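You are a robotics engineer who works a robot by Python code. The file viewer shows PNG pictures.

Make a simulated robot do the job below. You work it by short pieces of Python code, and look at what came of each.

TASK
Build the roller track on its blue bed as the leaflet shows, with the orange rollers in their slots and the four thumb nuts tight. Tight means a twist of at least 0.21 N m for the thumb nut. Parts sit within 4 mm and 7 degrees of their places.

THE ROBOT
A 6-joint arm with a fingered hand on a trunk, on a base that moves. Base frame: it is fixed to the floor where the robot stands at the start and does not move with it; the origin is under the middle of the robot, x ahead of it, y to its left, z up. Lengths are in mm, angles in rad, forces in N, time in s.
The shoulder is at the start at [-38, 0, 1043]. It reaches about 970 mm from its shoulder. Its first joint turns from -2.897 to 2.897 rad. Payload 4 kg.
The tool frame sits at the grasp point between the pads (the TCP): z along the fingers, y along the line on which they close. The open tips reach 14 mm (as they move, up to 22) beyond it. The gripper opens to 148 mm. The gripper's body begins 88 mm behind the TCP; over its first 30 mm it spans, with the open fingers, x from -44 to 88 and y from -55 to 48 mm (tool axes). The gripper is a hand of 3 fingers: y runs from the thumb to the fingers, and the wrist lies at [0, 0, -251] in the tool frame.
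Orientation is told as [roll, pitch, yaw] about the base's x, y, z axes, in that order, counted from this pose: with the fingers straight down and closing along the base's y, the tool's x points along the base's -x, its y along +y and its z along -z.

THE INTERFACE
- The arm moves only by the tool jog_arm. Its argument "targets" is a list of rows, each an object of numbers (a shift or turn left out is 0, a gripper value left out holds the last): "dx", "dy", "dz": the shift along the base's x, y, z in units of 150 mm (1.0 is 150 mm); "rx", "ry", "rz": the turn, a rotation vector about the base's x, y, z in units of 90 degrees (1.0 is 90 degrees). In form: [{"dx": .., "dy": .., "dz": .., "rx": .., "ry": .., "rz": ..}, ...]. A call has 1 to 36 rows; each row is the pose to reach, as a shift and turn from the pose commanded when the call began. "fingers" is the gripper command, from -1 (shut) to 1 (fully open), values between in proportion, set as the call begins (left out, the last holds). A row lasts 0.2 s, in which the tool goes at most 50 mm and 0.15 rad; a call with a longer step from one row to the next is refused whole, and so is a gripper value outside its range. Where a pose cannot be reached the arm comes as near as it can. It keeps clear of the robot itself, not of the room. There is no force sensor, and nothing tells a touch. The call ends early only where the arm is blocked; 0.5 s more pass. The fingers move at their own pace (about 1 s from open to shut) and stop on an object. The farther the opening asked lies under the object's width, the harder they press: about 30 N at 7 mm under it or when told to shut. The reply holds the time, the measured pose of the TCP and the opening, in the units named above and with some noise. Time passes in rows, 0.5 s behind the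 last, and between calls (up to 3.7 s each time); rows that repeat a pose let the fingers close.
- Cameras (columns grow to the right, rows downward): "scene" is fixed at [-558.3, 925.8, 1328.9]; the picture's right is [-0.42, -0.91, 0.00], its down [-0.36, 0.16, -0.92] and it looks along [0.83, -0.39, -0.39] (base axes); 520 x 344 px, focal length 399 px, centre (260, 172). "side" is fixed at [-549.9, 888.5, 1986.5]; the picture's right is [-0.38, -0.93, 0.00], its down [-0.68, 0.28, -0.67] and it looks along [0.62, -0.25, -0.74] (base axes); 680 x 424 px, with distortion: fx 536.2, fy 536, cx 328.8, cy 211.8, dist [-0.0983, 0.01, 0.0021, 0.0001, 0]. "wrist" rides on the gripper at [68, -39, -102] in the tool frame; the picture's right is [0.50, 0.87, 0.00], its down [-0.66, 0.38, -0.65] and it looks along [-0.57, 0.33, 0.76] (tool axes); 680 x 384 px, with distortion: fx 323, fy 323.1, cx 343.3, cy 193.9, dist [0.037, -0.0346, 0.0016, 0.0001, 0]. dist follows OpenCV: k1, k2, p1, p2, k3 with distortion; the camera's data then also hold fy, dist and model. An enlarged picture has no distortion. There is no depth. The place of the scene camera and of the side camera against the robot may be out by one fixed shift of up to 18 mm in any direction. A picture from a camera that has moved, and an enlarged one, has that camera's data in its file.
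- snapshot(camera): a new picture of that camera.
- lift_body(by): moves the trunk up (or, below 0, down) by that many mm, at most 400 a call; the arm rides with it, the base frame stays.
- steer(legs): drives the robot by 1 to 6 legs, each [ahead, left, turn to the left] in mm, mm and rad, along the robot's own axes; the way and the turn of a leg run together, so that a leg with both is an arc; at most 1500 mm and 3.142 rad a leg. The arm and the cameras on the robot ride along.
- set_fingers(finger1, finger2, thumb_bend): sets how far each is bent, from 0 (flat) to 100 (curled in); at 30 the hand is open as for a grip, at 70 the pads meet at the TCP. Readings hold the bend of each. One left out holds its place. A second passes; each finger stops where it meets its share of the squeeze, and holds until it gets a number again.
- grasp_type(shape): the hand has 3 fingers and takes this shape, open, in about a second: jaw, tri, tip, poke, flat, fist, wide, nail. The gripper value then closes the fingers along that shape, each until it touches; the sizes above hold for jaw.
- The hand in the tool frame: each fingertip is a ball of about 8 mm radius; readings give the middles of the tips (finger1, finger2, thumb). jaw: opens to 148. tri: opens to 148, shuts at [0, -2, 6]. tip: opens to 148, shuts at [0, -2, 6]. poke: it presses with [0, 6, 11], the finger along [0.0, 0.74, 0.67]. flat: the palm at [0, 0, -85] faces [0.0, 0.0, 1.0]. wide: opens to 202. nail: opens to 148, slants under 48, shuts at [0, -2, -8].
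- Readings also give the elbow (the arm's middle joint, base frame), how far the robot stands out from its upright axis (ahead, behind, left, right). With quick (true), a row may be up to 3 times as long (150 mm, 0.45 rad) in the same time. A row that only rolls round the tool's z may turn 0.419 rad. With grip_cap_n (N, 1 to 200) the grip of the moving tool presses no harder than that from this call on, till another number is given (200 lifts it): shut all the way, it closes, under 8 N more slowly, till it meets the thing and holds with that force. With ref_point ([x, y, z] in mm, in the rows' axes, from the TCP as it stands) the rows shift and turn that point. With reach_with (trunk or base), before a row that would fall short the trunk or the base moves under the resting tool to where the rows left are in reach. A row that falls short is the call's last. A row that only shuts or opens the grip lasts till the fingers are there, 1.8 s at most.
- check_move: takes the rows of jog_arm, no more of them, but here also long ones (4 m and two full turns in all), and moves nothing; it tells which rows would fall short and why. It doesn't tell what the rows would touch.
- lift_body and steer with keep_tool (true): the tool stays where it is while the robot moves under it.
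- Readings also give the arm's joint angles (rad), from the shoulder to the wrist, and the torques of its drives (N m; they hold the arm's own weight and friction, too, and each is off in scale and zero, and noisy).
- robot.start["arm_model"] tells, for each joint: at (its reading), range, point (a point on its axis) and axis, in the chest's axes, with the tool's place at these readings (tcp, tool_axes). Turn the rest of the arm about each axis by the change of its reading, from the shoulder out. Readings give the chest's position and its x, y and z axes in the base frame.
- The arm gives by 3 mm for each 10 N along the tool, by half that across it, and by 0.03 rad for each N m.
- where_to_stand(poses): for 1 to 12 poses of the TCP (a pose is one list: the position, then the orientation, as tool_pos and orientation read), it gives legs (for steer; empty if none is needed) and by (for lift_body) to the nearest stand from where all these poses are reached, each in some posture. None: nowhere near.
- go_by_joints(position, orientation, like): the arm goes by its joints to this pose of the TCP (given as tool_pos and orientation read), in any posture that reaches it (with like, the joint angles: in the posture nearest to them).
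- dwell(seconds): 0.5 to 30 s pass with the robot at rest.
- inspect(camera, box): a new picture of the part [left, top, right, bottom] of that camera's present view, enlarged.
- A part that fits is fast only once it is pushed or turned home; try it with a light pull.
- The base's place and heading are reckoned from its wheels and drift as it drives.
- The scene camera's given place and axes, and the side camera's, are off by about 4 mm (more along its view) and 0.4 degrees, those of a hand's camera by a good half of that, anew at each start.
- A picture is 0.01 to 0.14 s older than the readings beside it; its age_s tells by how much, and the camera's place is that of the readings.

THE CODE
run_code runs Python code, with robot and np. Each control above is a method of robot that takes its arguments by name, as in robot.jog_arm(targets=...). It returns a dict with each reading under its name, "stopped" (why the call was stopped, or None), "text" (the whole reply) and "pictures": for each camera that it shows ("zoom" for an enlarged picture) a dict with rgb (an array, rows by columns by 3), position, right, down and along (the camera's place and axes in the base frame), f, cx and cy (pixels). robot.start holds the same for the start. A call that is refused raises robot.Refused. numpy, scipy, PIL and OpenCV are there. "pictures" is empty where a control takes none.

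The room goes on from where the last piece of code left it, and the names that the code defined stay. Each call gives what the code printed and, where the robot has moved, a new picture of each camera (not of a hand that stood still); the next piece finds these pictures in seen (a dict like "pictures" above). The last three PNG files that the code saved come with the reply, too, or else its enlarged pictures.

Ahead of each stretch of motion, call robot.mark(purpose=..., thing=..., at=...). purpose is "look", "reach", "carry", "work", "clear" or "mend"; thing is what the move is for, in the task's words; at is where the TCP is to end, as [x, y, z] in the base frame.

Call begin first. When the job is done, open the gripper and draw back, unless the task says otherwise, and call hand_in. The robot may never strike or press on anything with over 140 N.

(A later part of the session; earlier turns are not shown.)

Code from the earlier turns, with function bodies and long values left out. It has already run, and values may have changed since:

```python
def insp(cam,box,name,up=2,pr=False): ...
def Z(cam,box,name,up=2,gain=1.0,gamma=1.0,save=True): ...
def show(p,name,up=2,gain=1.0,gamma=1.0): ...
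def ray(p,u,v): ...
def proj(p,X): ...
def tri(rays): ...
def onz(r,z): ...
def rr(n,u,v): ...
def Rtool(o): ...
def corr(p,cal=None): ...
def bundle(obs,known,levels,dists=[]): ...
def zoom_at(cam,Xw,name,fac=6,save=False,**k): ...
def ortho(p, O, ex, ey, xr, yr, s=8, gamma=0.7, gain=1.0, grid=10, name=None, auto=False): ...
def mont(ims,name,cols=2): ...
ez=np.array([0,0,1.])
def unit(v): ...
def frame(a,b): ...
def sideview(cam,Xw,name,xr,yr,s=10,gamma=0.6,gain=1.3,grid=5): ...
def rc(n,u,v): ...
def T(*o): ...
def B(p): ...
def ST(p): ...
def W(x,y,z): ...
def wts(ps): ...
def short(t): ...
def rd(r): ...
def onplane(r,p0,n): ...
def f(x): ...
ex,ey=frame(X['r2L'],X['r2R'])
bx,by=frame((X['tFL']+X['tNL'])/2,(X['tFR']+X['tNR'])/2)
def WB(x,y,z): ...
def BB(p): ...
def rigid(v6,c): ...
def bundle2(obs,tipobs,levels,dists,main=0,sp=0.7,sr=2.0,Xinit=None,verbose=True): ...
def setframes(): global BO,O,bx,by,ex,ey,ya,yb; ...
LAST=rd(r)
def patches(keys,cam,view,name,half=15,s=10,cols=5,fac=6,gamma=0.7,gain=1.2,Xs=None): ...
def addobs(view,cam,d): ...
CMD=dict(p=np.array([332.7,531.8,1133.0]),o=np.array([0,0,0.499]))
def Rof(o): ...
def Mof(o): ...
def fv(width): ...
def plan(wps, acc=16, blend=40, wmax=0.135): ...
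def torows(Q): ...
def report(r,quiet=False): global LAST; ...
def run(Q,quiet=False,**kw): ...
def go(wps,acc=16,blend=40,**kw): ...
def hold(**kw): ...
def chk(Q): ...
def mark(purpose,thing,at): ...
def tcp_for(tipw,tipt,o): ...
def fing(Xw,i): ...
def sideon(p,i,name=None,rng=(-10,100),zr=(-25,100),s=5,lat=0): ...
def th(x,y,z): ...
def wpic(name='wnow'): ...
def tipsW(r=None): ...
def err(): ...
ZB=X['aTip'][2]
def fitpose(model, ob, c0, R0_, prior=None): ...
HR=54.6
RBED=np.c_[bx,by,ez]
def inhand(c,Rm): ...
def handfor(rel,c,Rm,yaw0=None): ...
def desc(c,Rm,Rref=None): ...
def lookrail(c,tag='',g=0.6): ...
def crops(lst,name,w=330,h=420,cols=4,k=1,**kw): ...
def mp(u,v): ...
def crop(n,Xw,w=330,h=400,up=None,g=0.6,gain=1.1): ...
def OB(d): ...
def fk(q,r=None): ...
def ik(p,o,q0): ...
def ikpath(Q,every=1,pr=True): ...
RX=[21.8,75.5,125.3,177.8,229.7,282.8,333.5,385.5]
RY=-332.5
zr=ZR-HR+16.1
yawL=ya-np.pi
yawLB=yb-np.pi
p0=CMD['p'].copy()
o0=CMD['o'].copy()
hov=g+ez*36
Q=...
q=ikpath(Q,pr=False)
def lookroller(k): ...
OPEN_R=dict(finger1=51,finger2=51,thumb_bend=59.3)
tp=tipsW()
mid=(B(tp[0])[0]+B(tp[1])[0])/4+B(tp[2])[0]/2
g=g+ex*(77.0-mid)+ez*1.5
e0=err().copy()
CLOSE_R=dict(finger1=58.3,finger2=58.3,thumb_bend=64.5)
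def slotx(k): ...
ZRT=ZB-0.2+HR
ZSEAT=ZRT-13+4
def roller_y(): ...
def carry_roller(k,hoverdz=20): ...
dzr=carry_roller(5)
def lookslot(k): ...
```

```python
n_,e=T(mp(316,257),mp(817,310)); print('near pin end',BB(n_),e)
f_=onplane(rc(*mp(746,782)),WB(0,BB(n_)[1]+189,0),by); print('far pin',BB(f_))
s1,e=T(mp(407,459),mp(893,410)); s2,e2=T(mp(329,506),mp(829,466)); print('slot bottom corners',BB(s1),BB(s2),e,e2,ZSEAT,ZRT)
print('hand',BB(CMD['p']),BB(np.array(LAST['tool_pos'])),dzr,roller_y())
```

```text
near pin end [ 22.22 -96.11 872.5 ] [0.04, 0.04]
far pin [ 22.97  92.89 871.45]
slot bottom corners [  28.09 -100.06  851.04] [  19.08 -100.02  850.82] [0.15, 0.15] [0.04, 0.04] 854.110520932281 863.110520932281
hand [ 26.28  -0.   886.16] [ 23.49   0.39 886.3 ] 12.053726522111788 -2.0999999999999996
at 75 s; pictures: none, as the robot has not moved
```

```python
CMD['p']=CMD['p']+np.array([0.6,1.3,-0.3])
ZSEAT=854.9; e0=err().copy()
p1=CMD['p']+bx*1.0+by*0.4
mark('carry','orange roller',p1-ez*17)
go([(p1-ez*4,None,3,2),(p1-ez*17,None,5)])
ok=err()[2]-e0[2]<3
def release_roller():
    mark('clear','roller',CMD['p']+ez*60); report(robot.set_fingers(**OPEN_R),quiet=True)
def goto_roller(k):
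    p0=CMD['p'].copy(); g=W(RX[k]+3.3,RY,zr+3.5+6); hov=g+ez*30
    wp=[(p0+ez*16,None,10,6),(np.r_[p0[:2],928],None,32),(W(-30,-300,935),[0,0,yawL],45)] if BB(p0)[0]<100 else [(p0+ez*16,None,10,6),(np.r_[p0[:2],930],None,32),(W(-40,-300,932),[0,0,yawL],45)]
    wp+=[(hov+ez*42-ex*8,[0,0,yawL],45),(hov,[0,0,yawL],16)]
    Q=plan(wp,blend=45); q=ikpath(Q,pr=False); print('rows',len(Q),q[:,3].max(),q[:,5].min())
    mark('reach','roller',g); run(Q); print([B(t) for t in tipsW()]); return g
if ok:
    release_roller(); g=goto_roller(5); lookroller(5)
zoom_at('side',WB(23,0,860),'t1',fac=5,save=True,gamma=0.7);
```

```text
t 76.1 stop None pos [191.4, 739.8, 868.5] err [-0.66  1.49 -0.36] rot [-3.54  0.7  -2.92]  w 33.0 
  tips [[27.3, 17.7, 7.0], [-26.4, 17.3, 7.4], [0.1, -22.3, 8.5]] bend [57.0, 57.0, 64.0] q [-0.595, 0.609, 0.0, 1.948, -0.126, 0.501, 2.382] tau [-1.02, -14.65, 0.14, -6.15, -0.01, -0.09, -0.07]
rows 19 2.4313073205582736 0.3368130162267248
t 81.5 stop None pos [340.5, 172.2, 863.4] err [-0.52  0.63 -0.15] rot [1.58 1.59 1.74]  w 48.2 
  tips [[38.4, 21.7, 5.3], [-37.9, 21.7, 6.1], [-0.2, -28.9, 5.6]] bend [51.0, 51.0, 59.0] q [0.892, 0.543, 0.0, 2.201, 0.255, 0.34, 0.616] tau [0.8, -13.34, 0.26, -4.17, 0.17, -0.07, -0.06]
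[array([ 306.96, -294.36,  858.02]), array([ 307.09, -370.66,  857.29]), array([ 256.42, -333.05,  857.86])]
at 82 s; pictures: scene, wrist, side, m2.png, t1.png
```

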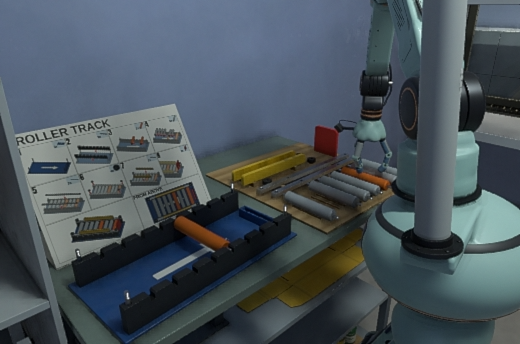

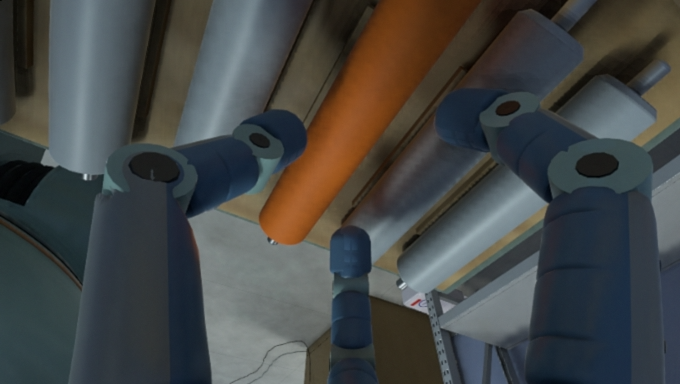

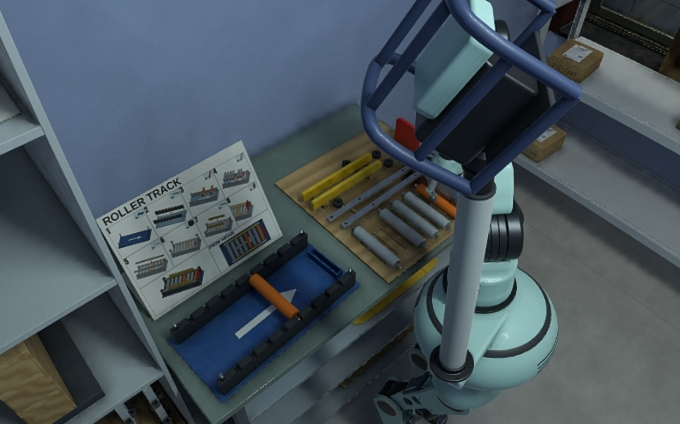

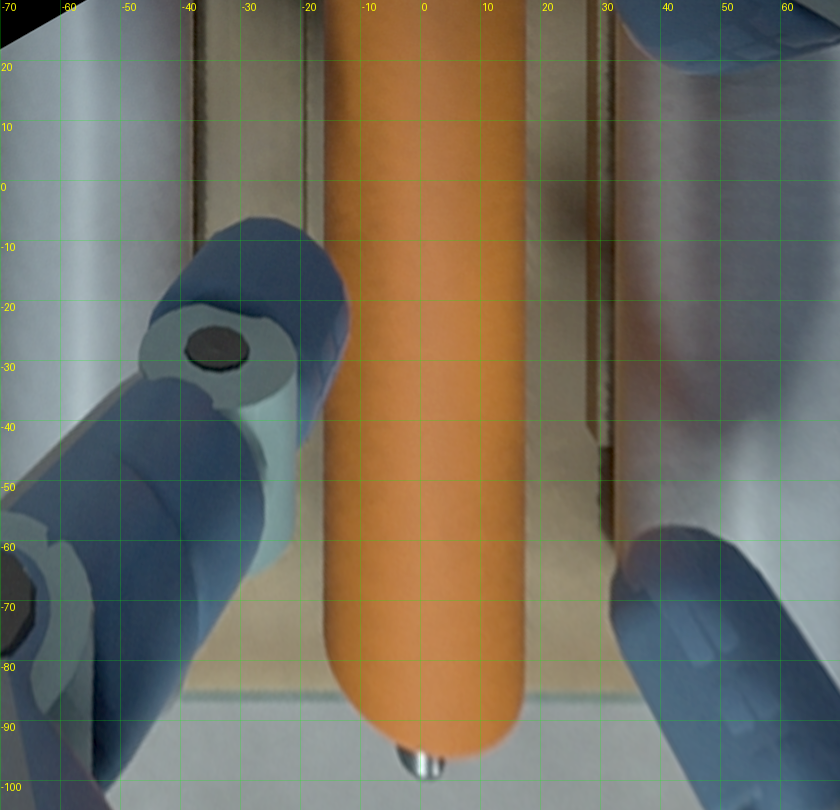

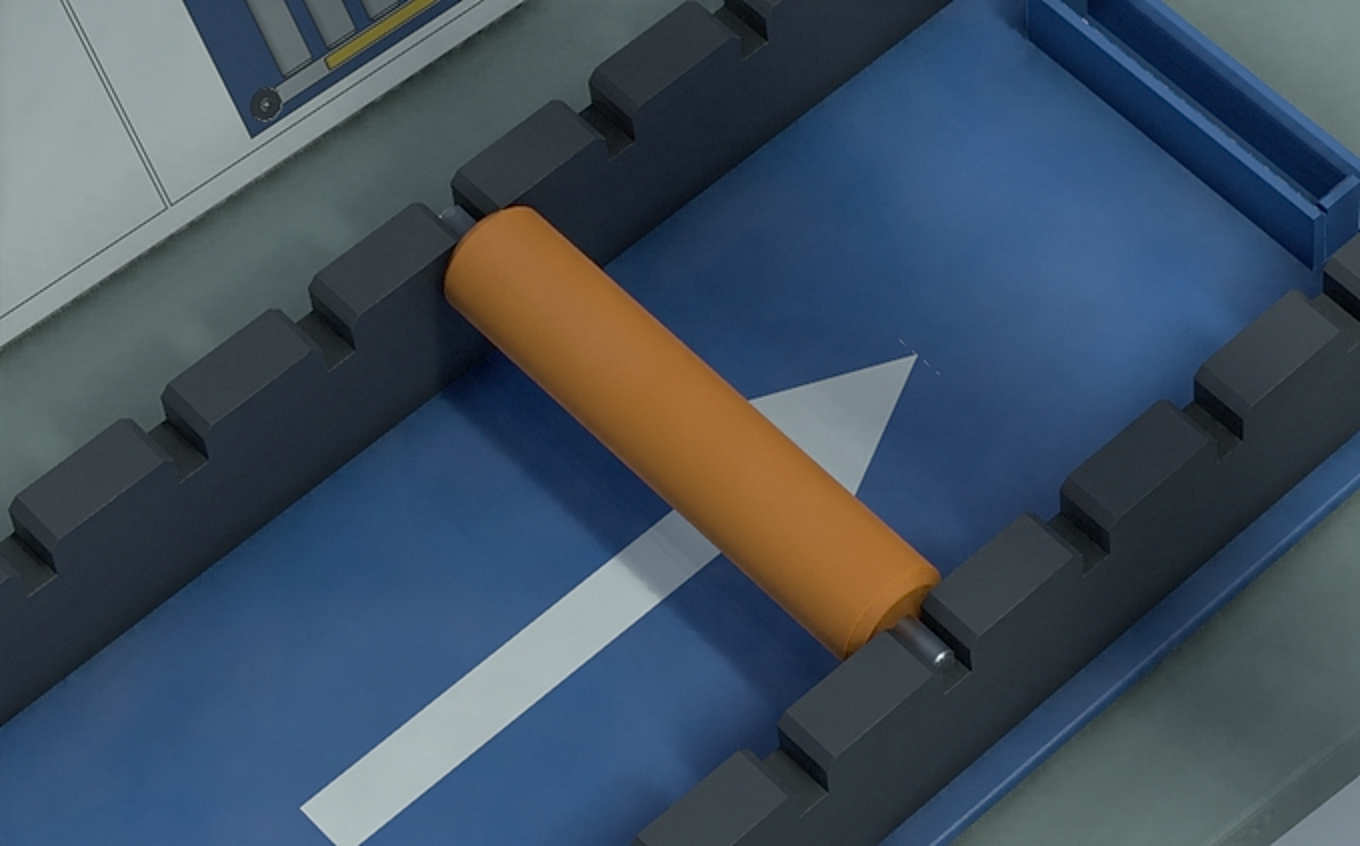

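```python
def grip_roller(g):
    e0=err().copy()
    go([(g+ez*20,None,8,3),(g,None,7)])
    if err()[2]-e0[2]>4: raise RuntimeError('blocked going down')
    report(robot.set_fingers(**CLOSE_R)); print([B(t) for t in tipsW()])
def carry_roller(k,hoverdz=27):
    p0=CMD['p'].copy(); dz=p0[2]+err()[2]-zr; dy=B(np.array(LAST['tool_pos']))[1]-RY
    hov=WB(slotx(k)+0.7-roller_y(),dy*0.6-0.3,ZSEAT+dz+hoverdz)
    mark('carry','roller',hov-ez*hoverdz)
    top=936; xb=B(p0)[0]
    wp=[(p0+ez*14,None,8,4),(np.r_[p0[:2],top if xb<130 else 905]+ey*6,None,30)]
    wp.append((W(20 if xb>=130 else min(xb-60,-20),-300,top+8),None,45))
    wp+=[(hov+ez*(top+3-hov[2])+bx*(10 if k<8 else 0),[0,0,yawLB],45),(hov,[0,0,yawLB],16)]
    Q=plan(wp,acc=13,blend=45 if k<7 else 25); q=ikpath(Q,pr=False); print('rows',len(Q),q[:,3].max(),q[:,5].min())
    run(Q); print('hand',BB(CMD['p']),BB(np.array(LAST['tool_pos'])),dz,roller_y()); return dz
def lookslot(k):
    zz=CMD['p'][2]-dzr
    for cam in['scene','side']:
        for nm,sy in[('N',-90),('F',90)]: zoom_at(cam,WB(slotx(k),sy,zz-8),cam[:2]+nm)
    crops([(n,WB(slotx(k),sy,zz-8)) for n,sy in[('scN',-88),('siN',-88),('scF',88),('siF',88)]],'m1',w=200,h=240,k=2,cols=4)
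grip_roller(g+ex*1.2)
dzr=carry_roller(8); lookslot(8)
```

```text
t 83.0 stop None pos [340.7, 169.4, 833.0] err [-0.7  -1.03 -0.55] rot [0.94 3.48 1.73]  w 48.2 
  tips [[38.4, 21.7, 5.3], [-37.9, 21.7, 6.1], [-0.2, -28.9, 5.6]] bend [51.0, 51.0, 59.0] q [0.888, 0.627, 0.0, 2.185, 0.314, 0.274, 0.559] tau [1.07, -13.13, -0.07, -4.18, 0.13, -0.04, -0.04]
t 84.2 stop None pos [339.9, 170.7, 834.0] err [-1.5   0.27  0.45] rot [-0.31  4.11 -5.26]  w 34.6 
  tips [[27.5, 19.0, 6.6], [-28.9, 20.0, 8.5], [-0.1, -21.4, 7.5]] bend [55.0, 55.0, 64.0] q [0.887, 0.623, 0.0, 2.187, 0.314, 0.279, 0.564] tau [1.91, -12.44, 0.14, -5.42, -0.25, -0.82, -0.15]
[array([ 305.7 , -306.47,  827.27]), array([ 306.4 , -362.88,  825.6 ]), array([ 265.16, -333.86,  826.52])]
rows 17 2.4105092388701217 0.2896138623083322
t 88.0 stop None pos [242.6, 608.0, 889.4] err [-0.73 -0.17 -2.45] rot [-3.54  0.7  -0.92]  w 33.2 
  tips [[28.6, 19.6, 6.6], [-27.1, 23.6, 8.4], [0.0, -19.4, 5.8]] bend [55.0, 55.0, 64.0] q [-0.323, 0.429, 0.0, 2.222, -0.098, 0.391, 2.089] tau [-0.47, -11.76, 0.41, -4.41, 0.11, -0.1, -0.07]
hand [166.15  -1.1  891.85] [166.03  -1.84 889.4 ] 9.953726522111765 1.1000000000000014
at 88 s; pictures: scene, wrist, side, m1.png
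```

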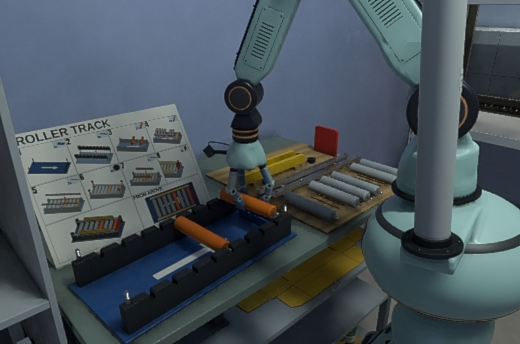

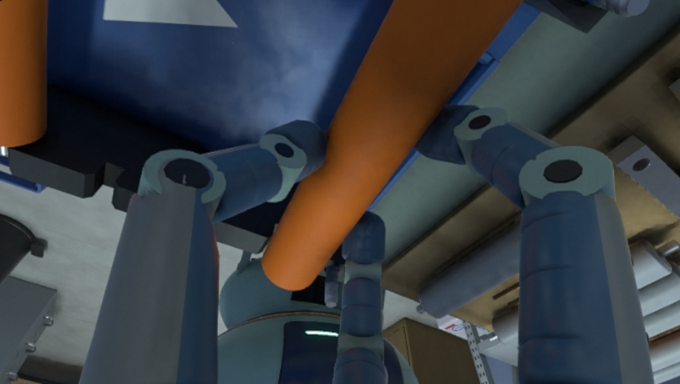

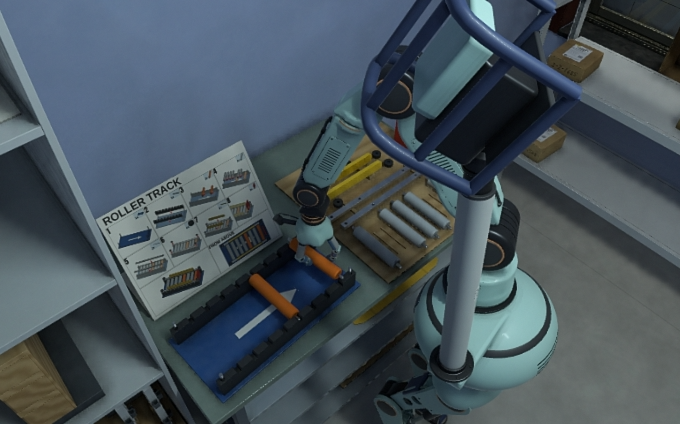

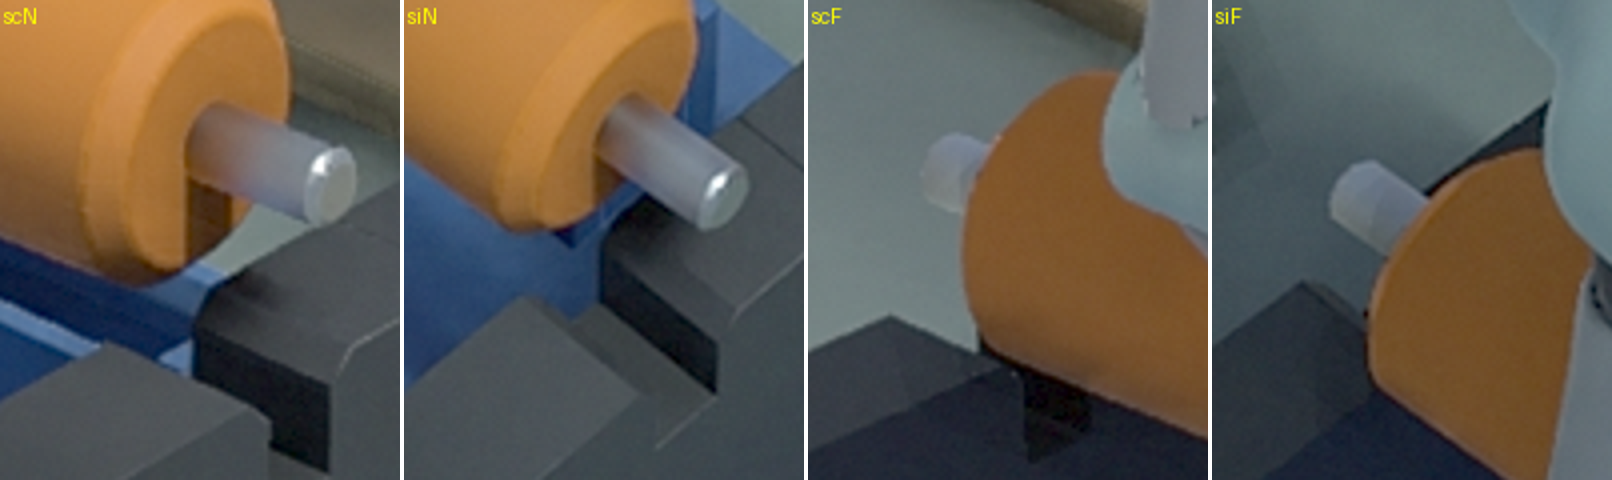

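```python
def roller_fix(k,npts,fpts,dzseat=22):
    n_,e=T(*[mp(*u) for u in npts])
    if len(fpts)==2: f_,e2=T(*[mp(*u) for u in fpts])
    else: f_=onplane(rc(*mp(*fpts[0])),WB(0,BB(n_)[1]+189,0),by); e2=None
    print('pins',BB(n_),e,BB(f_),e2,'slot',slotx(k)+0.3)
    a=unit(f_-n_); c=n_+a*95; x_=unit(np.cross(a,ez)); Rm=np.c_[x_,a,np.cross(x_,a)]
    print(desc(c,Rm)); rel=inhand(c,Rm)
    return handfor(rel,WB(slotx(k)+0.4,-0.5,ZSEAT+dzseat),RBED)
p1,o1=roller_fix(8,[(334,187),(726,198)],[(944,170),(1353,188)],25); print(p1-CMD['p'],np.degrees(o1-CMD['o']))
```

```text
pins [173.79 -96.24 879.04] [0.06, 0.06] [161.05  92.57 881.11] [0.04, 0.04] slot 164.8
bed xyz [167.4   -1.46 880.08]  roll,pitch,yaw deg [0.63 0.02 3.86]
[ 0.13  2.73 -0.18] [-0.24  0.58 -3.86]
at 88 s; pictures: none, as the robot has not moved
```

```python
def seat_roller(p1,o1,dz0,drop=0.5):
    e0=err().copy(); pe=p1-ez*(dz0-drop)
    mark('carry','roller',pe)
    go([(p1,o1,6,1.5),(p1-ez*8,o1,5,0),(pe,o1,6)])
    d=err()[2]-e0[2]; print('dz err',d)
    return d<4.0 and err()[2]<2.5
if seat_roller(p1,o1,25):
    release_roller(); g=goto_roller(0); lookroller(0)
zoom_at('side',WB(100,0,860),'t1',fac=4,save=True,gamma=0.7);
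```

```text
t 90.0 stop None pos [243.4, 611.1, 867.1] err [-0.06  0.2  -0.07] rot [-1.55  0.63  0.45]  w 33.3 
  tips [[28.6, 19.6, 6.6], [-27.1, 23.6, 8.4], [0.5, -21.4, 6.0]] bend [56.0, 55.0, 64.0] q [-0.323, 0.499, 0.0, 2.199, -0.093, 0.353, 2.15] tau [-0.82, -13.71, 0.23, -4.26, 0.12, -0.1, -0.06]
dz err 2.3844062933725354
rows 10 2.5113323918426103 0.12205546681889481
t 93.8 stop None pos [258.1, 418.6, 862.8] err [ 0.14 -0.4  -0.75] rot [-5.39  3.45  5.75]  w 47.6 
  tips [[38.0, 22.4, 5.9], [-37.1, 21.1, 6.4], [0.5, -28.3, 5.9]] bend [51.0, 51.0, 59.0] q [0.168, 0.403, 0.0, 2.505, 0.117, 0.129, 1.459] tau [-0.39, -10.5, 0.29, -2.53, 0.06, -0.07, -0.07]
[array([  47.73, -294.4 ,  856.8 ]), array([  46.86, -369.51,  856.67]), array([  -2.76, -332.19,  856.78])]
at 94 s; pictures: scene, wrist, side, m2.png, t1.png
```

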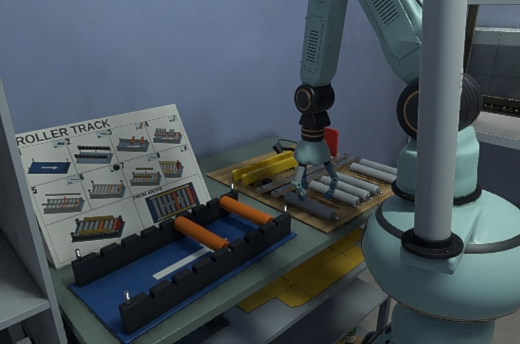

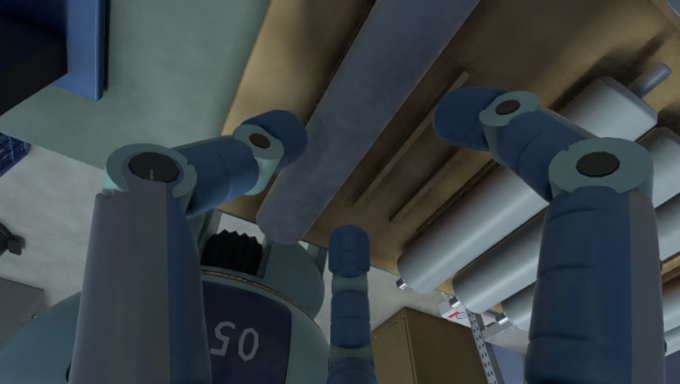

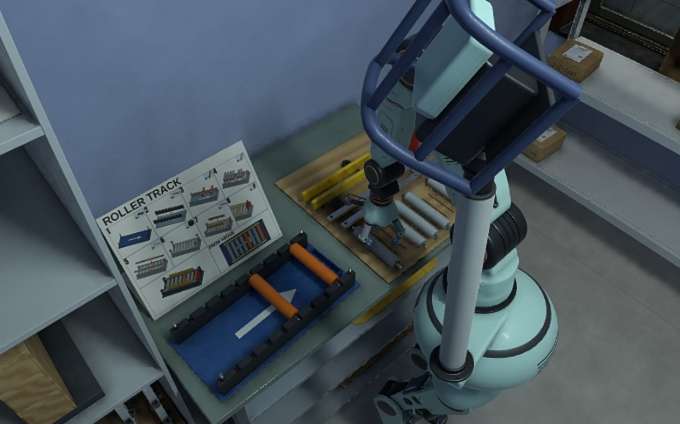

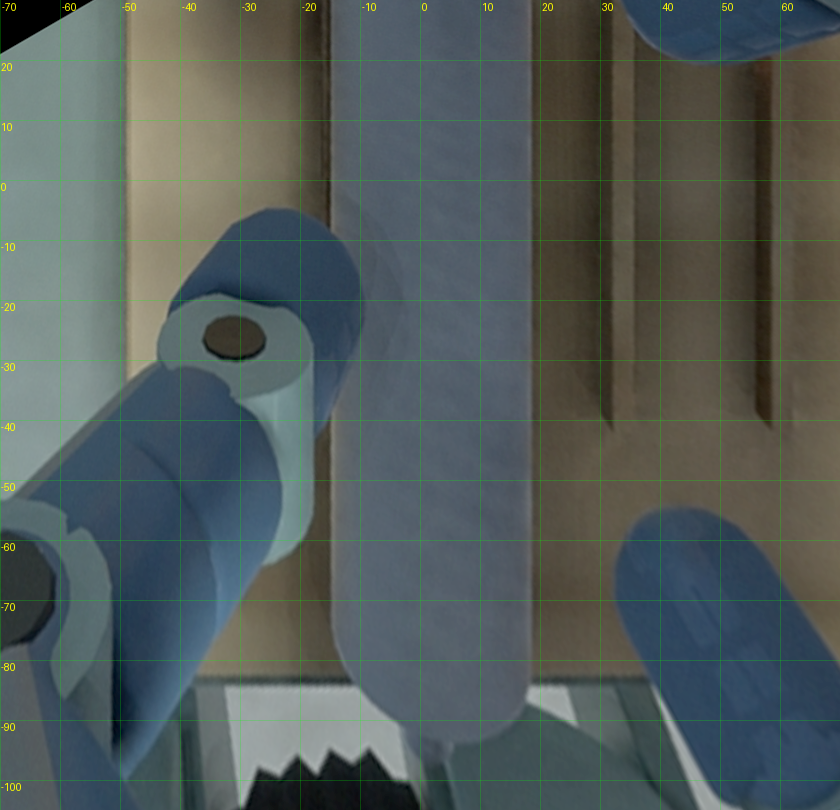

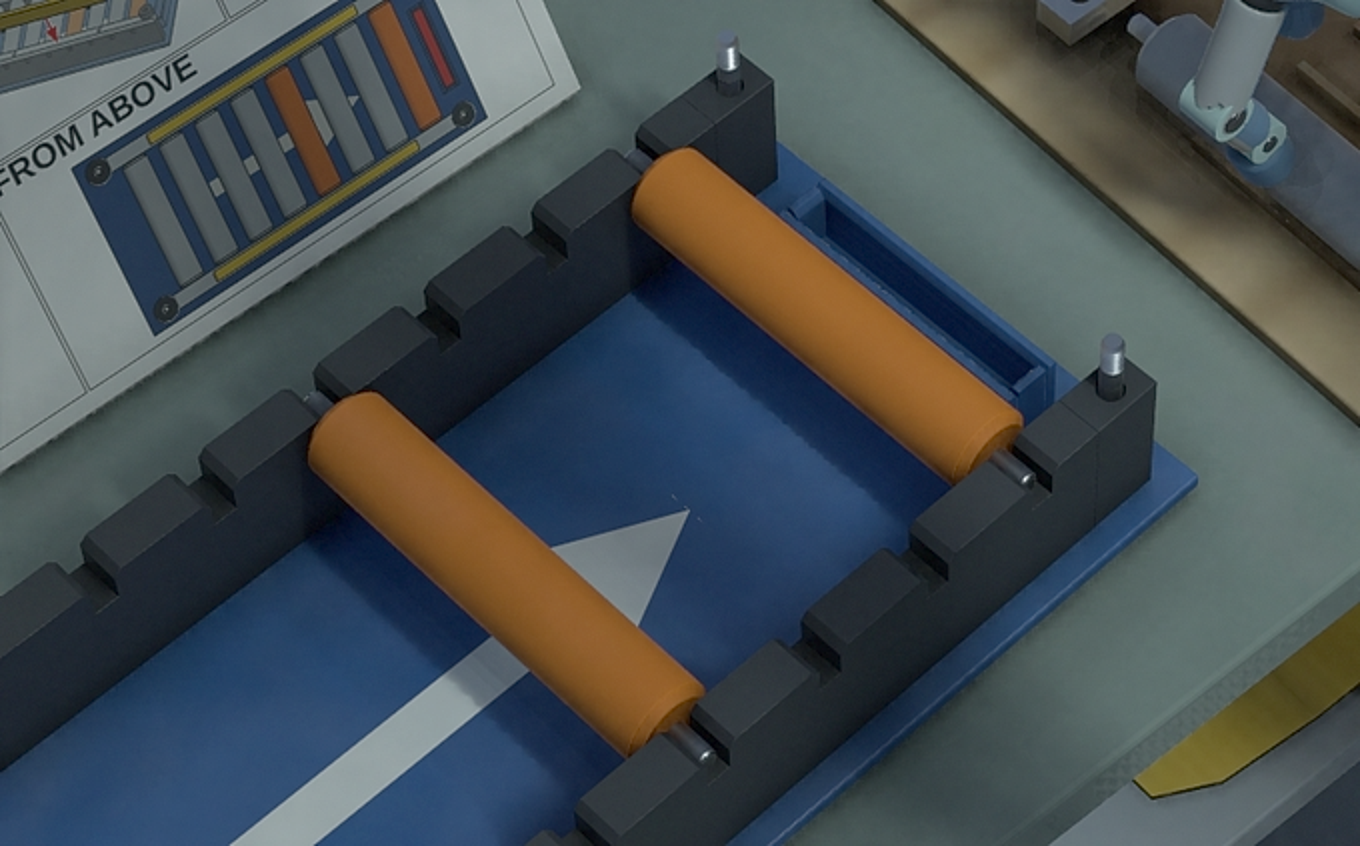

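```python
CLOSE_R=dict(finger1=57.8,finger2=57.8,thumb_bend=63.6)
grip_roller(g+ex*0.8+ey*0.8)
dzr=carry_roller(7); lookslot(7)
```

```text
t 95.4 stop None pos [259.3, 416.8, 833.9] err [ 0.32 -1.69  0.35] rot [-7.29  2.81  5.75]  w 47.6 
  tips [[38.0, 22.4, 5.9], [-37.1, 21.1, 6.4], [0.5, -28.3, 5.9]] bend [51.0, 51.0, 59.0] q [0.169, 0.508, 0.0, 2.489, 0.318, 0.044, 1.257] tau [0.2, -11.17, 0.44, -2.47, 0.07, -0.04, 0.06]
t 96.6 stop None pos [258.5, 418.5, 833.8] err [-0.48  0.01  0.25] rot [-5.41  6.62  4.75]  w 33.3 
  tips [[24.9, 17.8, 5.3], [-27.1, 16.9, 7.6], [0.6, -23.6, 7.1]] bend [58.0, 57.0, 63.0] q [0.169, 0.504, 0.0, 2.489, 0.318, 0.047, 1.257] tau [-0.25, -10.56, 0.17, -2.67, 0.0, -0.18, 0.02]
[array([  43.44, -307.21,  828.35]), array([  42.79, -359.23,  826.47]), array([   2.16, -331.72,  826.62])]
rows 13 2.5023533010197254 0.05751730608428291
t 99.5 stop None pos [227.5, 650.7, 890.4] err [ 0.43  0.74 -1.25] rot [-5.99  4.01 -0.91]  w 33.3 
  tips [[25.0, 16.8, 6.0], [-25.9, 18.4, 6.8], [0.6, -23.6, 7.1]] bend [58.0, 57.0, 63.0] q [-0.421, 0.469, 0.0, 2.143, -0.11, 0.436, 2.197] tau [-1.2, -13.55, -0.05, -4.9, 0.15, -0.09, -0.01]
hand [121.33  -0.09 891.65] [120.8    0.59 890.4 ] 9.75372652211172 -3.0
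at 100 s; pictures: scene, wrist, side, m1.png
```

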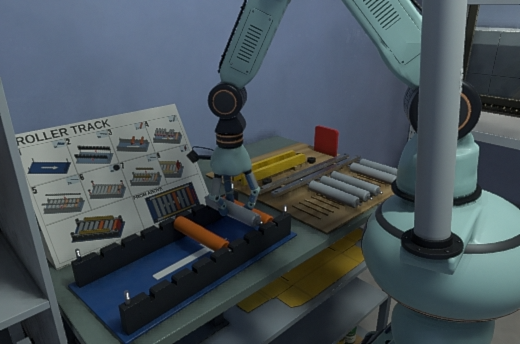

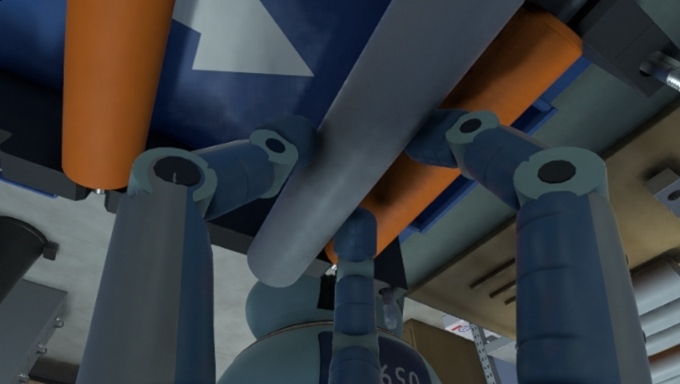

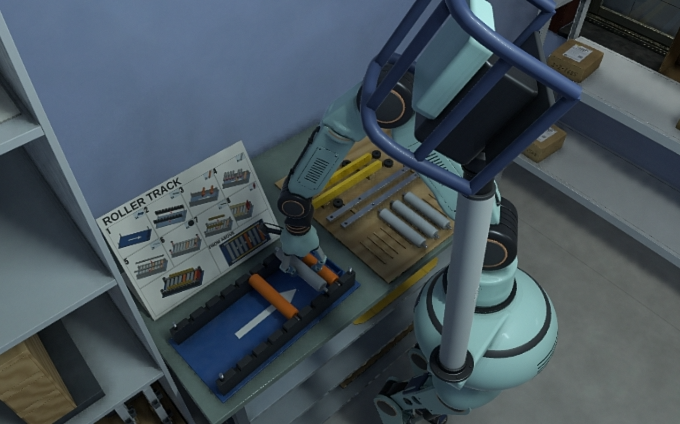

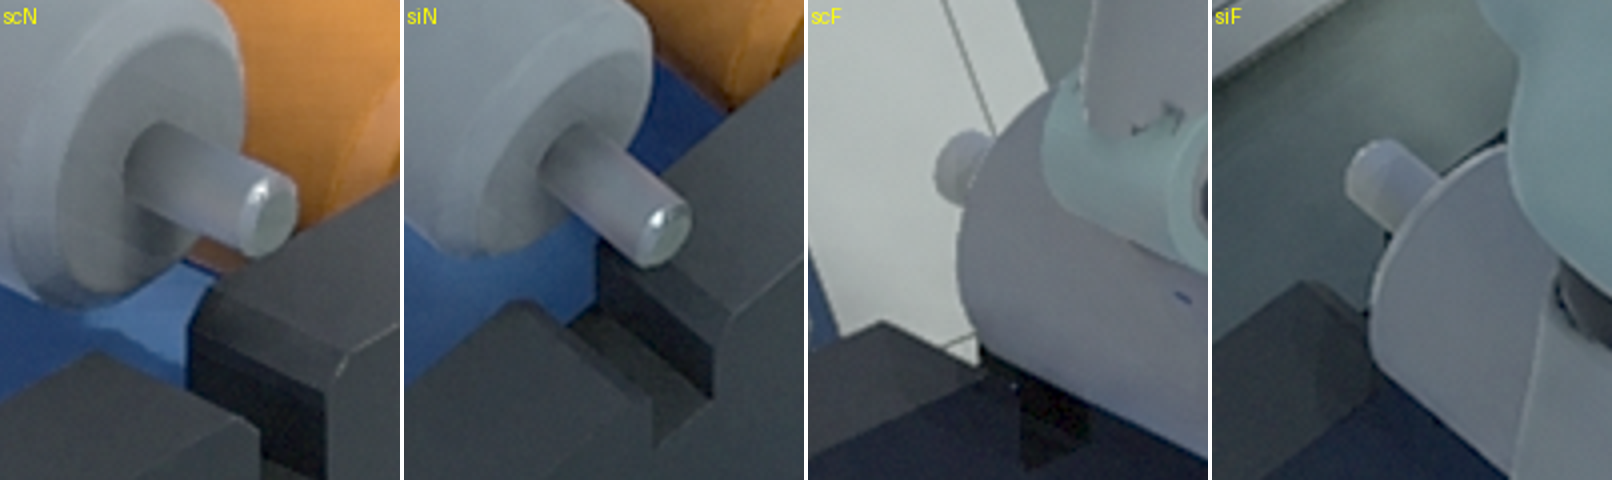

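```python
p1,o1=roller_fix(7,[(271,221),(668,236)],[(960,168),(1370,168)],24); print(p1-CMD['p'],np.degrees(o1-CMD['o']))
if seat_roller(p1,o1,24,drop=5):
    release_roller(); print(LAST['fingertips']); g=goto_roller(2); lookroller(2)
zoom_at('scene',WB(100,-20,860),'t1',fac=4,save=True,gamma=0.7,up=1);
```

```text
pins [119.48 -94.61 877.71] [0.03, 0.03] [117.92  94.48 879.26] [0.01, 0.01] slot 117.8
bed xyz [118.7    0.39 878.49]  roll,pitch,yaw deg [0.47 0.   0.47]
[-1.05  0.43  0.41] [-0.18  0.44 -0.47]
t 100.8 stop None pos [227.3, 650.3, 873.5] err [ 1.27 -0.09  0.43] rot [ 1.43  4.65 -2.7 ]  w 32.9 
  tips [[25.0, 16.8, 6.0], [-25.9, 18.4, 6.8], [0.6, -23.6, 7.1]] bend [58.0, 57.0, 63.0] q [-0.415, 0.511, 0.0, 2.142, -0.094, 0.396, 2.189] tau [-0.21, -12.91, 0.37, -4.26, 0.02, 0.19, -0.02]
dz err 1.6866337940249423
[[34.1, 22.8, 8.0], [-31.2, 23.7, 8.9], [-0.2, -31.3, 5.4]]
rows 13 2.4721667460294614 0.16612415062384114
t 105.0 stop None pos [292.8, 319.5, 863.1] err [ 1.9  -1.38 -0.45] rot [ 0.63  1.27 -1.26]  w 48.0 
  tips [[37.8, 22.3, 5.9], [-37.3, 22.2, 5.9], [-0.5, -28.3, 5.9]] bend [51.0, 51.0, 59.0] q [0.508, 0.431, 0.0, 2.456, 0.328, 0.166, 0.92] tau [0.04, -10.33, 0.16, -3.43, 0.0, -0.08, -0.01]
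[array([ 152.85, -293.37,  857.14]), array([ 152.66, -368.47,  857.22]), array([ 102.21, -331.61,  857.23])]
at 105 s; pictures: scene, wrist, side, m2.png, t1.png
```

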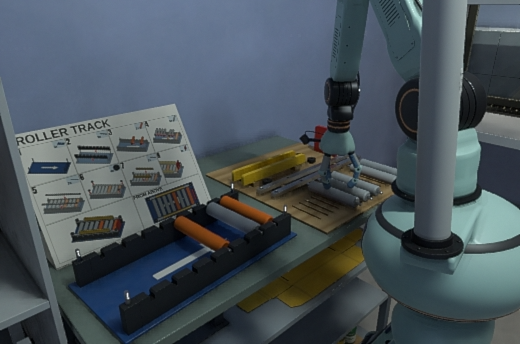

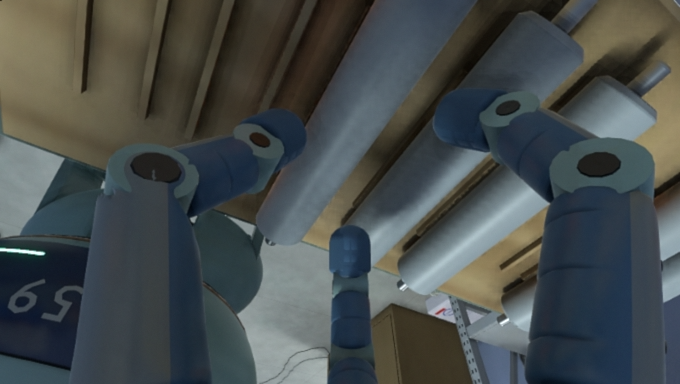

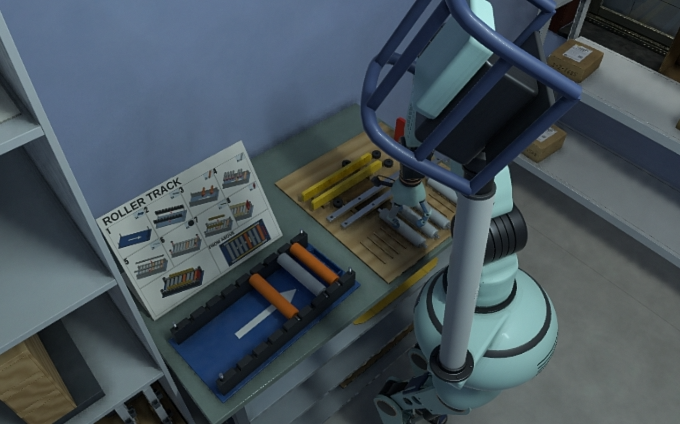

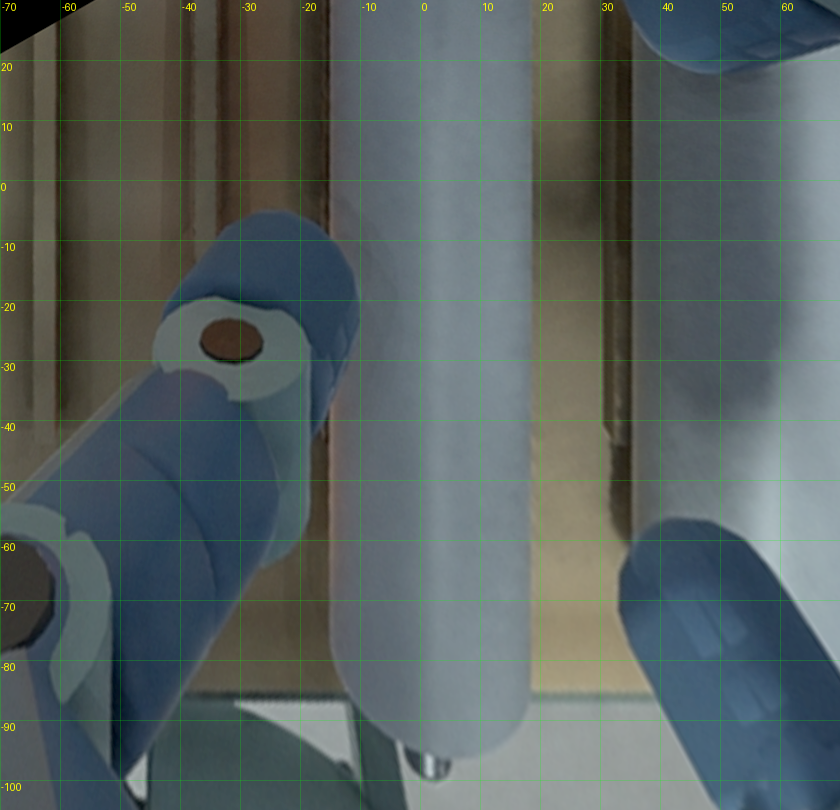

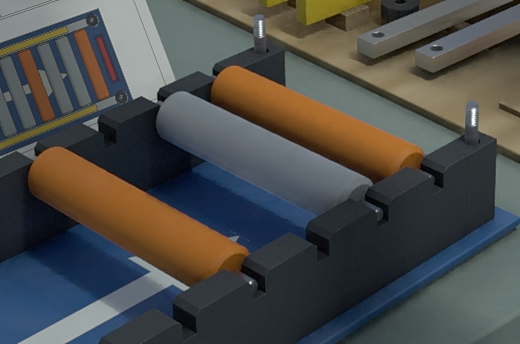

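```python
grip_roller(g+ez*1.5+ex*0.5)
dzr=carry_roller(6,29); lookslot(6)
```

```text
t 106.3 stop None pos [292.8, 320.6, 836.5] err [1.74 0.19 1.45] rot [-0.95 -0.32 -1.26]  w 48.0 
  tips [[37.8, 22.3, 5.9], [-37.3, 22.2, 5.9], [-0.5, -28.3, 5.9]] bend [51.0, 51.0, 59.0] q [0.503, 0.522, 0.0, 2.442, 0.578, 0.094, 0.672] tau [0.63, -11.31, 0.27, -2.76, 0.08, -0.09, 0.03]
t 107.5 stop None pos [292.6, 320.5, 836.5] err [1.54 0.09 1.45] rot [-0.95 -0.32 -1.26]  w 33.5 
  tips [[26.9, 17.7, 6.5], [-27.4, 18.0, 6.6], [0.2, -22.9, 5.9]] bend [57.0, 57.0, 63.0] q [0.503, 0.52, 0.0, 2.443, 0.588, 0.094, 0.66] tau [-0.17, -10.36, 0.06, -2.44, 0.04, 0.11, 0.03]
[array([ 147.24, -304.13,  830.02]), array([ 147.47, -358.43,  829.92]), array([ 106.61, -330.78,  830.58])]
rows 16 2.4530190555171676 0.11076128769227284
t 111.1 stop None pos [209.3, 694.0, 895.5] err [-0.15 -0.18 -0.85] rot [-3.76  3.85  0.08]  w 32.9 
  tips [[25.8, 17.3, 6.2], [-26.3, 17.1, 6.3], [0.2, -22.9, 5.9]] bend [58.0, 58.0, 63.0] q [-0.517, 0.499, 0.0, 2.056, -0.112, 0.496, 2.29] tau [-0.96, -12.89, 0.12, -5.89, 0.16, -0.1, -0.03]
hand [ 73.72   0.59 896.35] [ 73.83   0.38 895.5 ] 12.453726522111765 -2.849999999999998
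at 111 s; pictures: scene, wrist, side, m1.png
```

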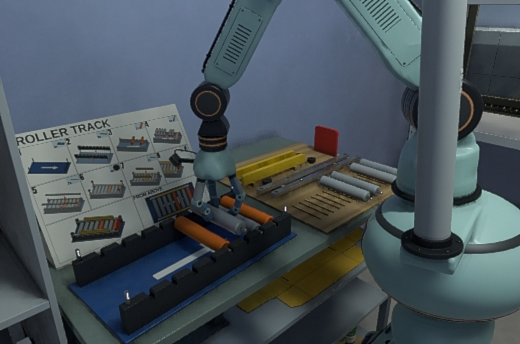

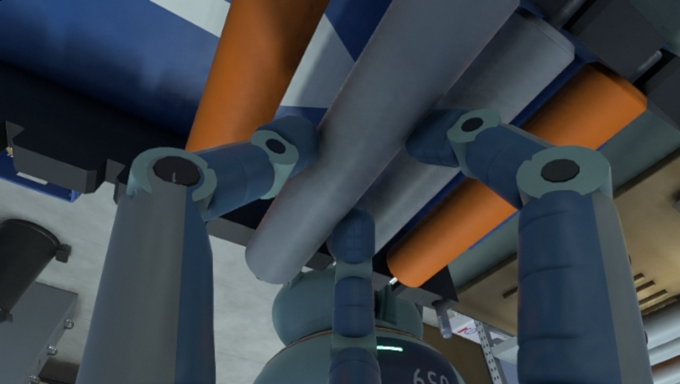

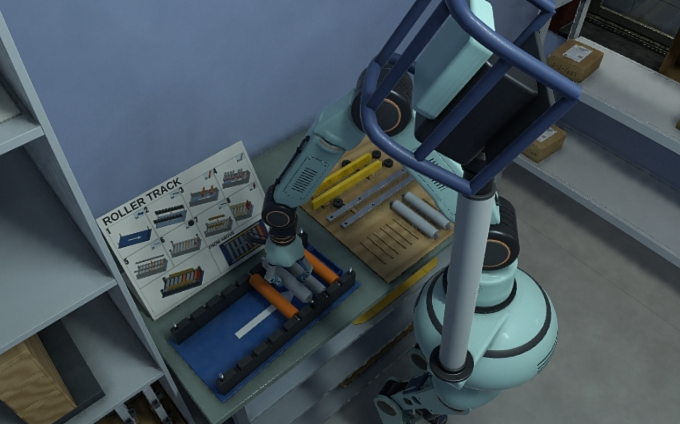

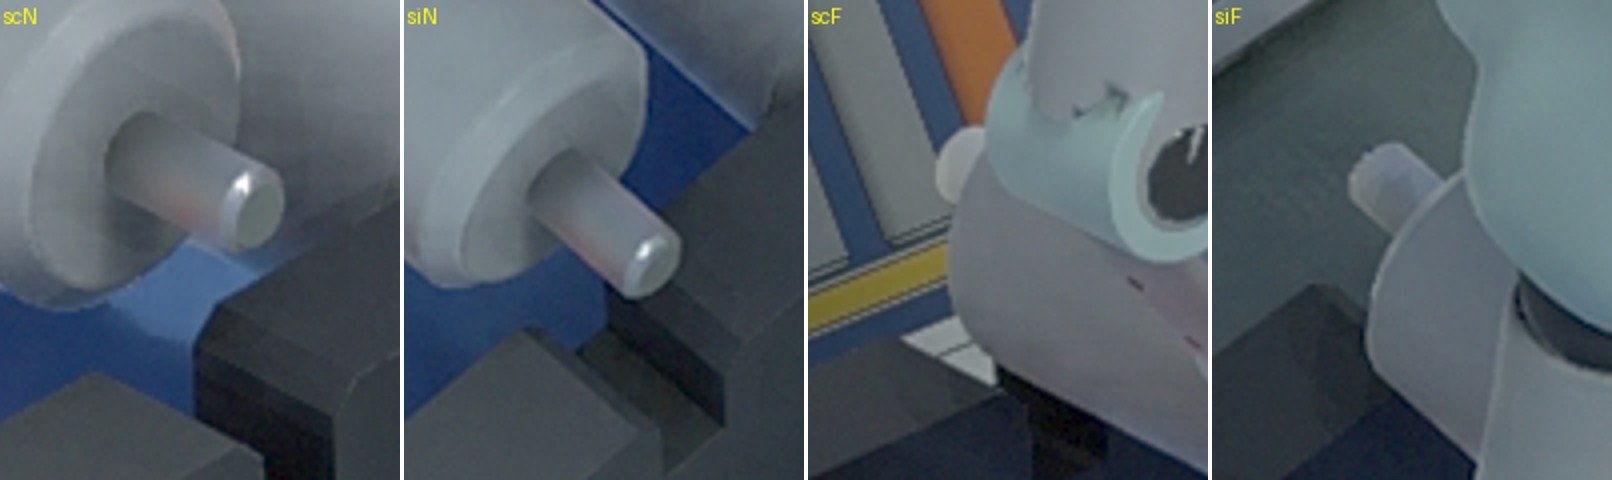

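```python
p1,o1=roller_fix(6,[(256,213),(656,267)],[(962,166),(1373,171)],24); print(p1-CMD['p'],np.degrees(o1-CMD['o']))
if seat_roller(p1,o1,24,drop=7):
    release_roller(); print(LAST['fingertips']); g=goto_roller(3); lookroller(3)
zoom_at('scene',WB(100,-20,860),'t1',fac=4,save=True,gamma=0.7,up=1);
```

```text
pins [ 69.34 -95.72 882.37] [0.02, 0.02] [ 70.51  93.48 881.65] [0.03, 0.03] slot 70.8
bed xyz [ 69.93  -0.72 882.01]  roll,pitch,yaw deg [-0.22  0.   -0.35]
[ 0.55 -0.82 -3.11] [ 0.08 -0.2   0.35]
t 112.4 stop None pos [210.1, 693.1, 875.3] err [ 0.1  -0.27 -0.95] rot [ 5.49 -0.07  2.93]  w 33.0 
  tips [[25.8, 17.3, 6.2], [-26.0, 17.3, 5.3], [0.2, -22.9, 5.9]] bend [58.0, 58.0, 63.0] q [-0.51, 0.541, 0.0, 2.065, -0.122, 0.436, 2.286] tau [-0.52, -13.55, 0.51, -4.86, 0.04, -0.06, 0.04]
dz err -0.09359655710625248
[[37.1, 21.6, 6.1], [-37.0, 20.9, 6.2], [-0.5, -29.8, 5.9]]
rows 15 2.450032075586265 0.21254805472822025
t 117.0 stop None pos [307.8, 272.8, 865.2] err [0.19 1.69 1.65] rot [-0.99  9.17  4.73]  w 47.9 
  tips [[37.1, 21.6, 6.1], [-37.0, 20.9, 6.2], [-0.5, -29.8, 5.9]] bend [51.0, 51.0, 59.0] q [0.651, 0.456, 0.0, 2.386, 0.288, 0.229, 0.813] tau [-0.32, -11.53, 0.01, -3.64, -0.06, -0.05, -0.04]
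[array([ 200.97, -294.63,  858.72]), array([ 200.62, -368.73,  859.29]), array([ 149.75, -332.47,  859.36])]
at 117 s; pictures: scene, wrist, side, m2.png, t1.png
```

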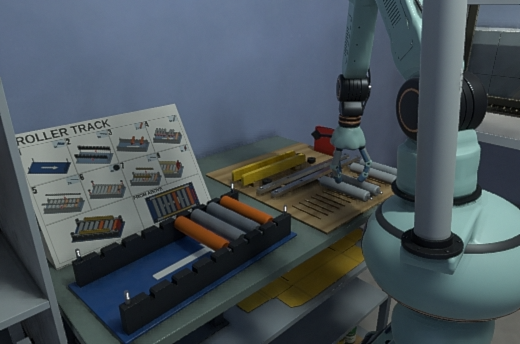

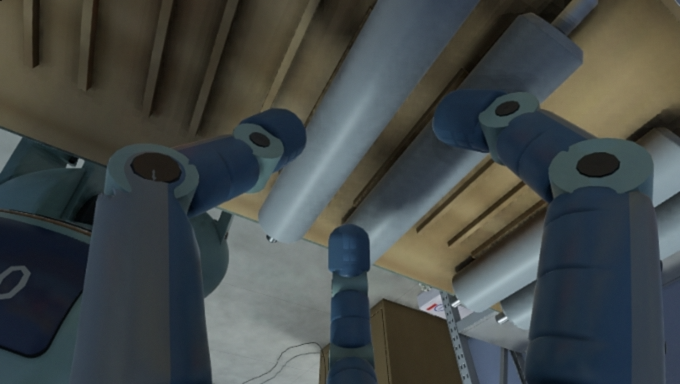

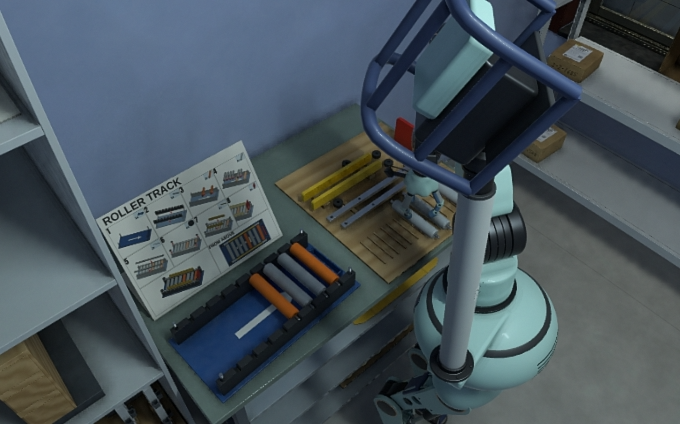

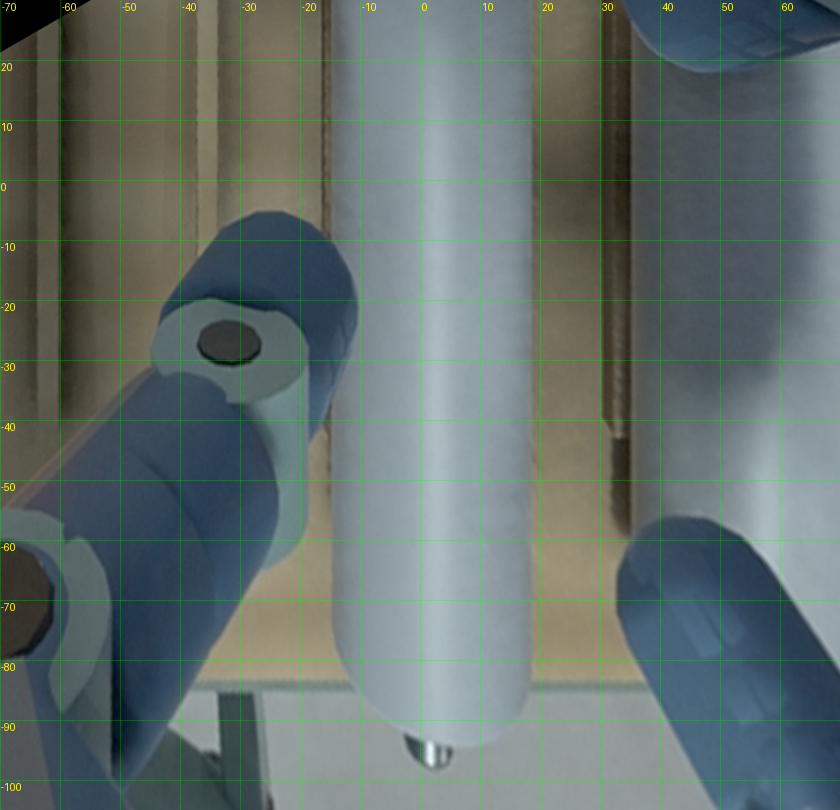

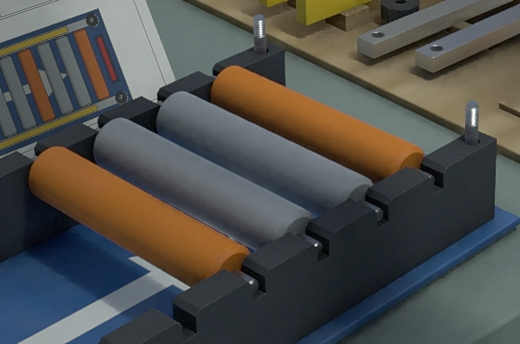

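```python
grip_roller(g+ez*0.8+ex*1.0)
dzr=carry_roller(4,29); lookslot(4)
```

```text
t 118.2 stop None pos [310.1, 272.0, 835.0] err [2.17 1.84 0.65] rot [-0.97  6.    2.73]  w 47.9 
  tips [[37.1, 21.6, 6.1], [-37.0, 20.9, 6.2], [-0.5, -29.8, 5.9]] bend [51.0, 51.0, 59.0] q [0.649, 0.548, 0.0, 2.372, 0.431, 0.152, 0.67] tau [-0.13, -11.53, 0.5, -2.67, 0.07, -0.01, 0.05]
t 119.3 stop None pos [309.6, 272.3, 835.2] err [1.67 2.14 0.85] rot [-2.23  3.47  3.74]  w 34.4 
  tips [[28.3, 17.9, 7.2], [-27.9, 17.6, 5.9], [0.8, -23.1, 7.6]] bend [56.0, 57.0, 63.0] q [0.649, 0.548, 0.0, 2.374, 0.44, 0.152, 0.66] tau [0.11, -11.77, -0.1, -2.55, 0.13, -0.01, -0.06]
[array([ 198.41, -301.89,  827.9 ]), array([ 198.31, -358.09,  829.43]), array([ 157.51, -329.55,  827.57])]
rows 19 2.4236183508669 0.15845481711543977
t 123.5 stop None pos [174.8, 782.1, 895.4] err [0.9  1.06 0.35] rot [-2.46  3.31  0.08]  w 33.6 
  tips [[26.5, 17.1, 6.1], [-26.0, 17.2, 5.7], [0.8, -23.1, 7.6]] bend [57.0, 58.0, 63.0] q [-0.667, 0.609, 0.0, 1.834, -0.115, 0.616, 2.436] tau [-1.71, -15.98, -0.01, -5.87, 0.18, -0.09, -0.06]
hand [-20.12   1.06 895.05] [-20.76   2.3  895.4 ] 11.15372652211181 -2.9750000000000014
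at 124 s; pictures: scene, wrist, side, m1.png
```

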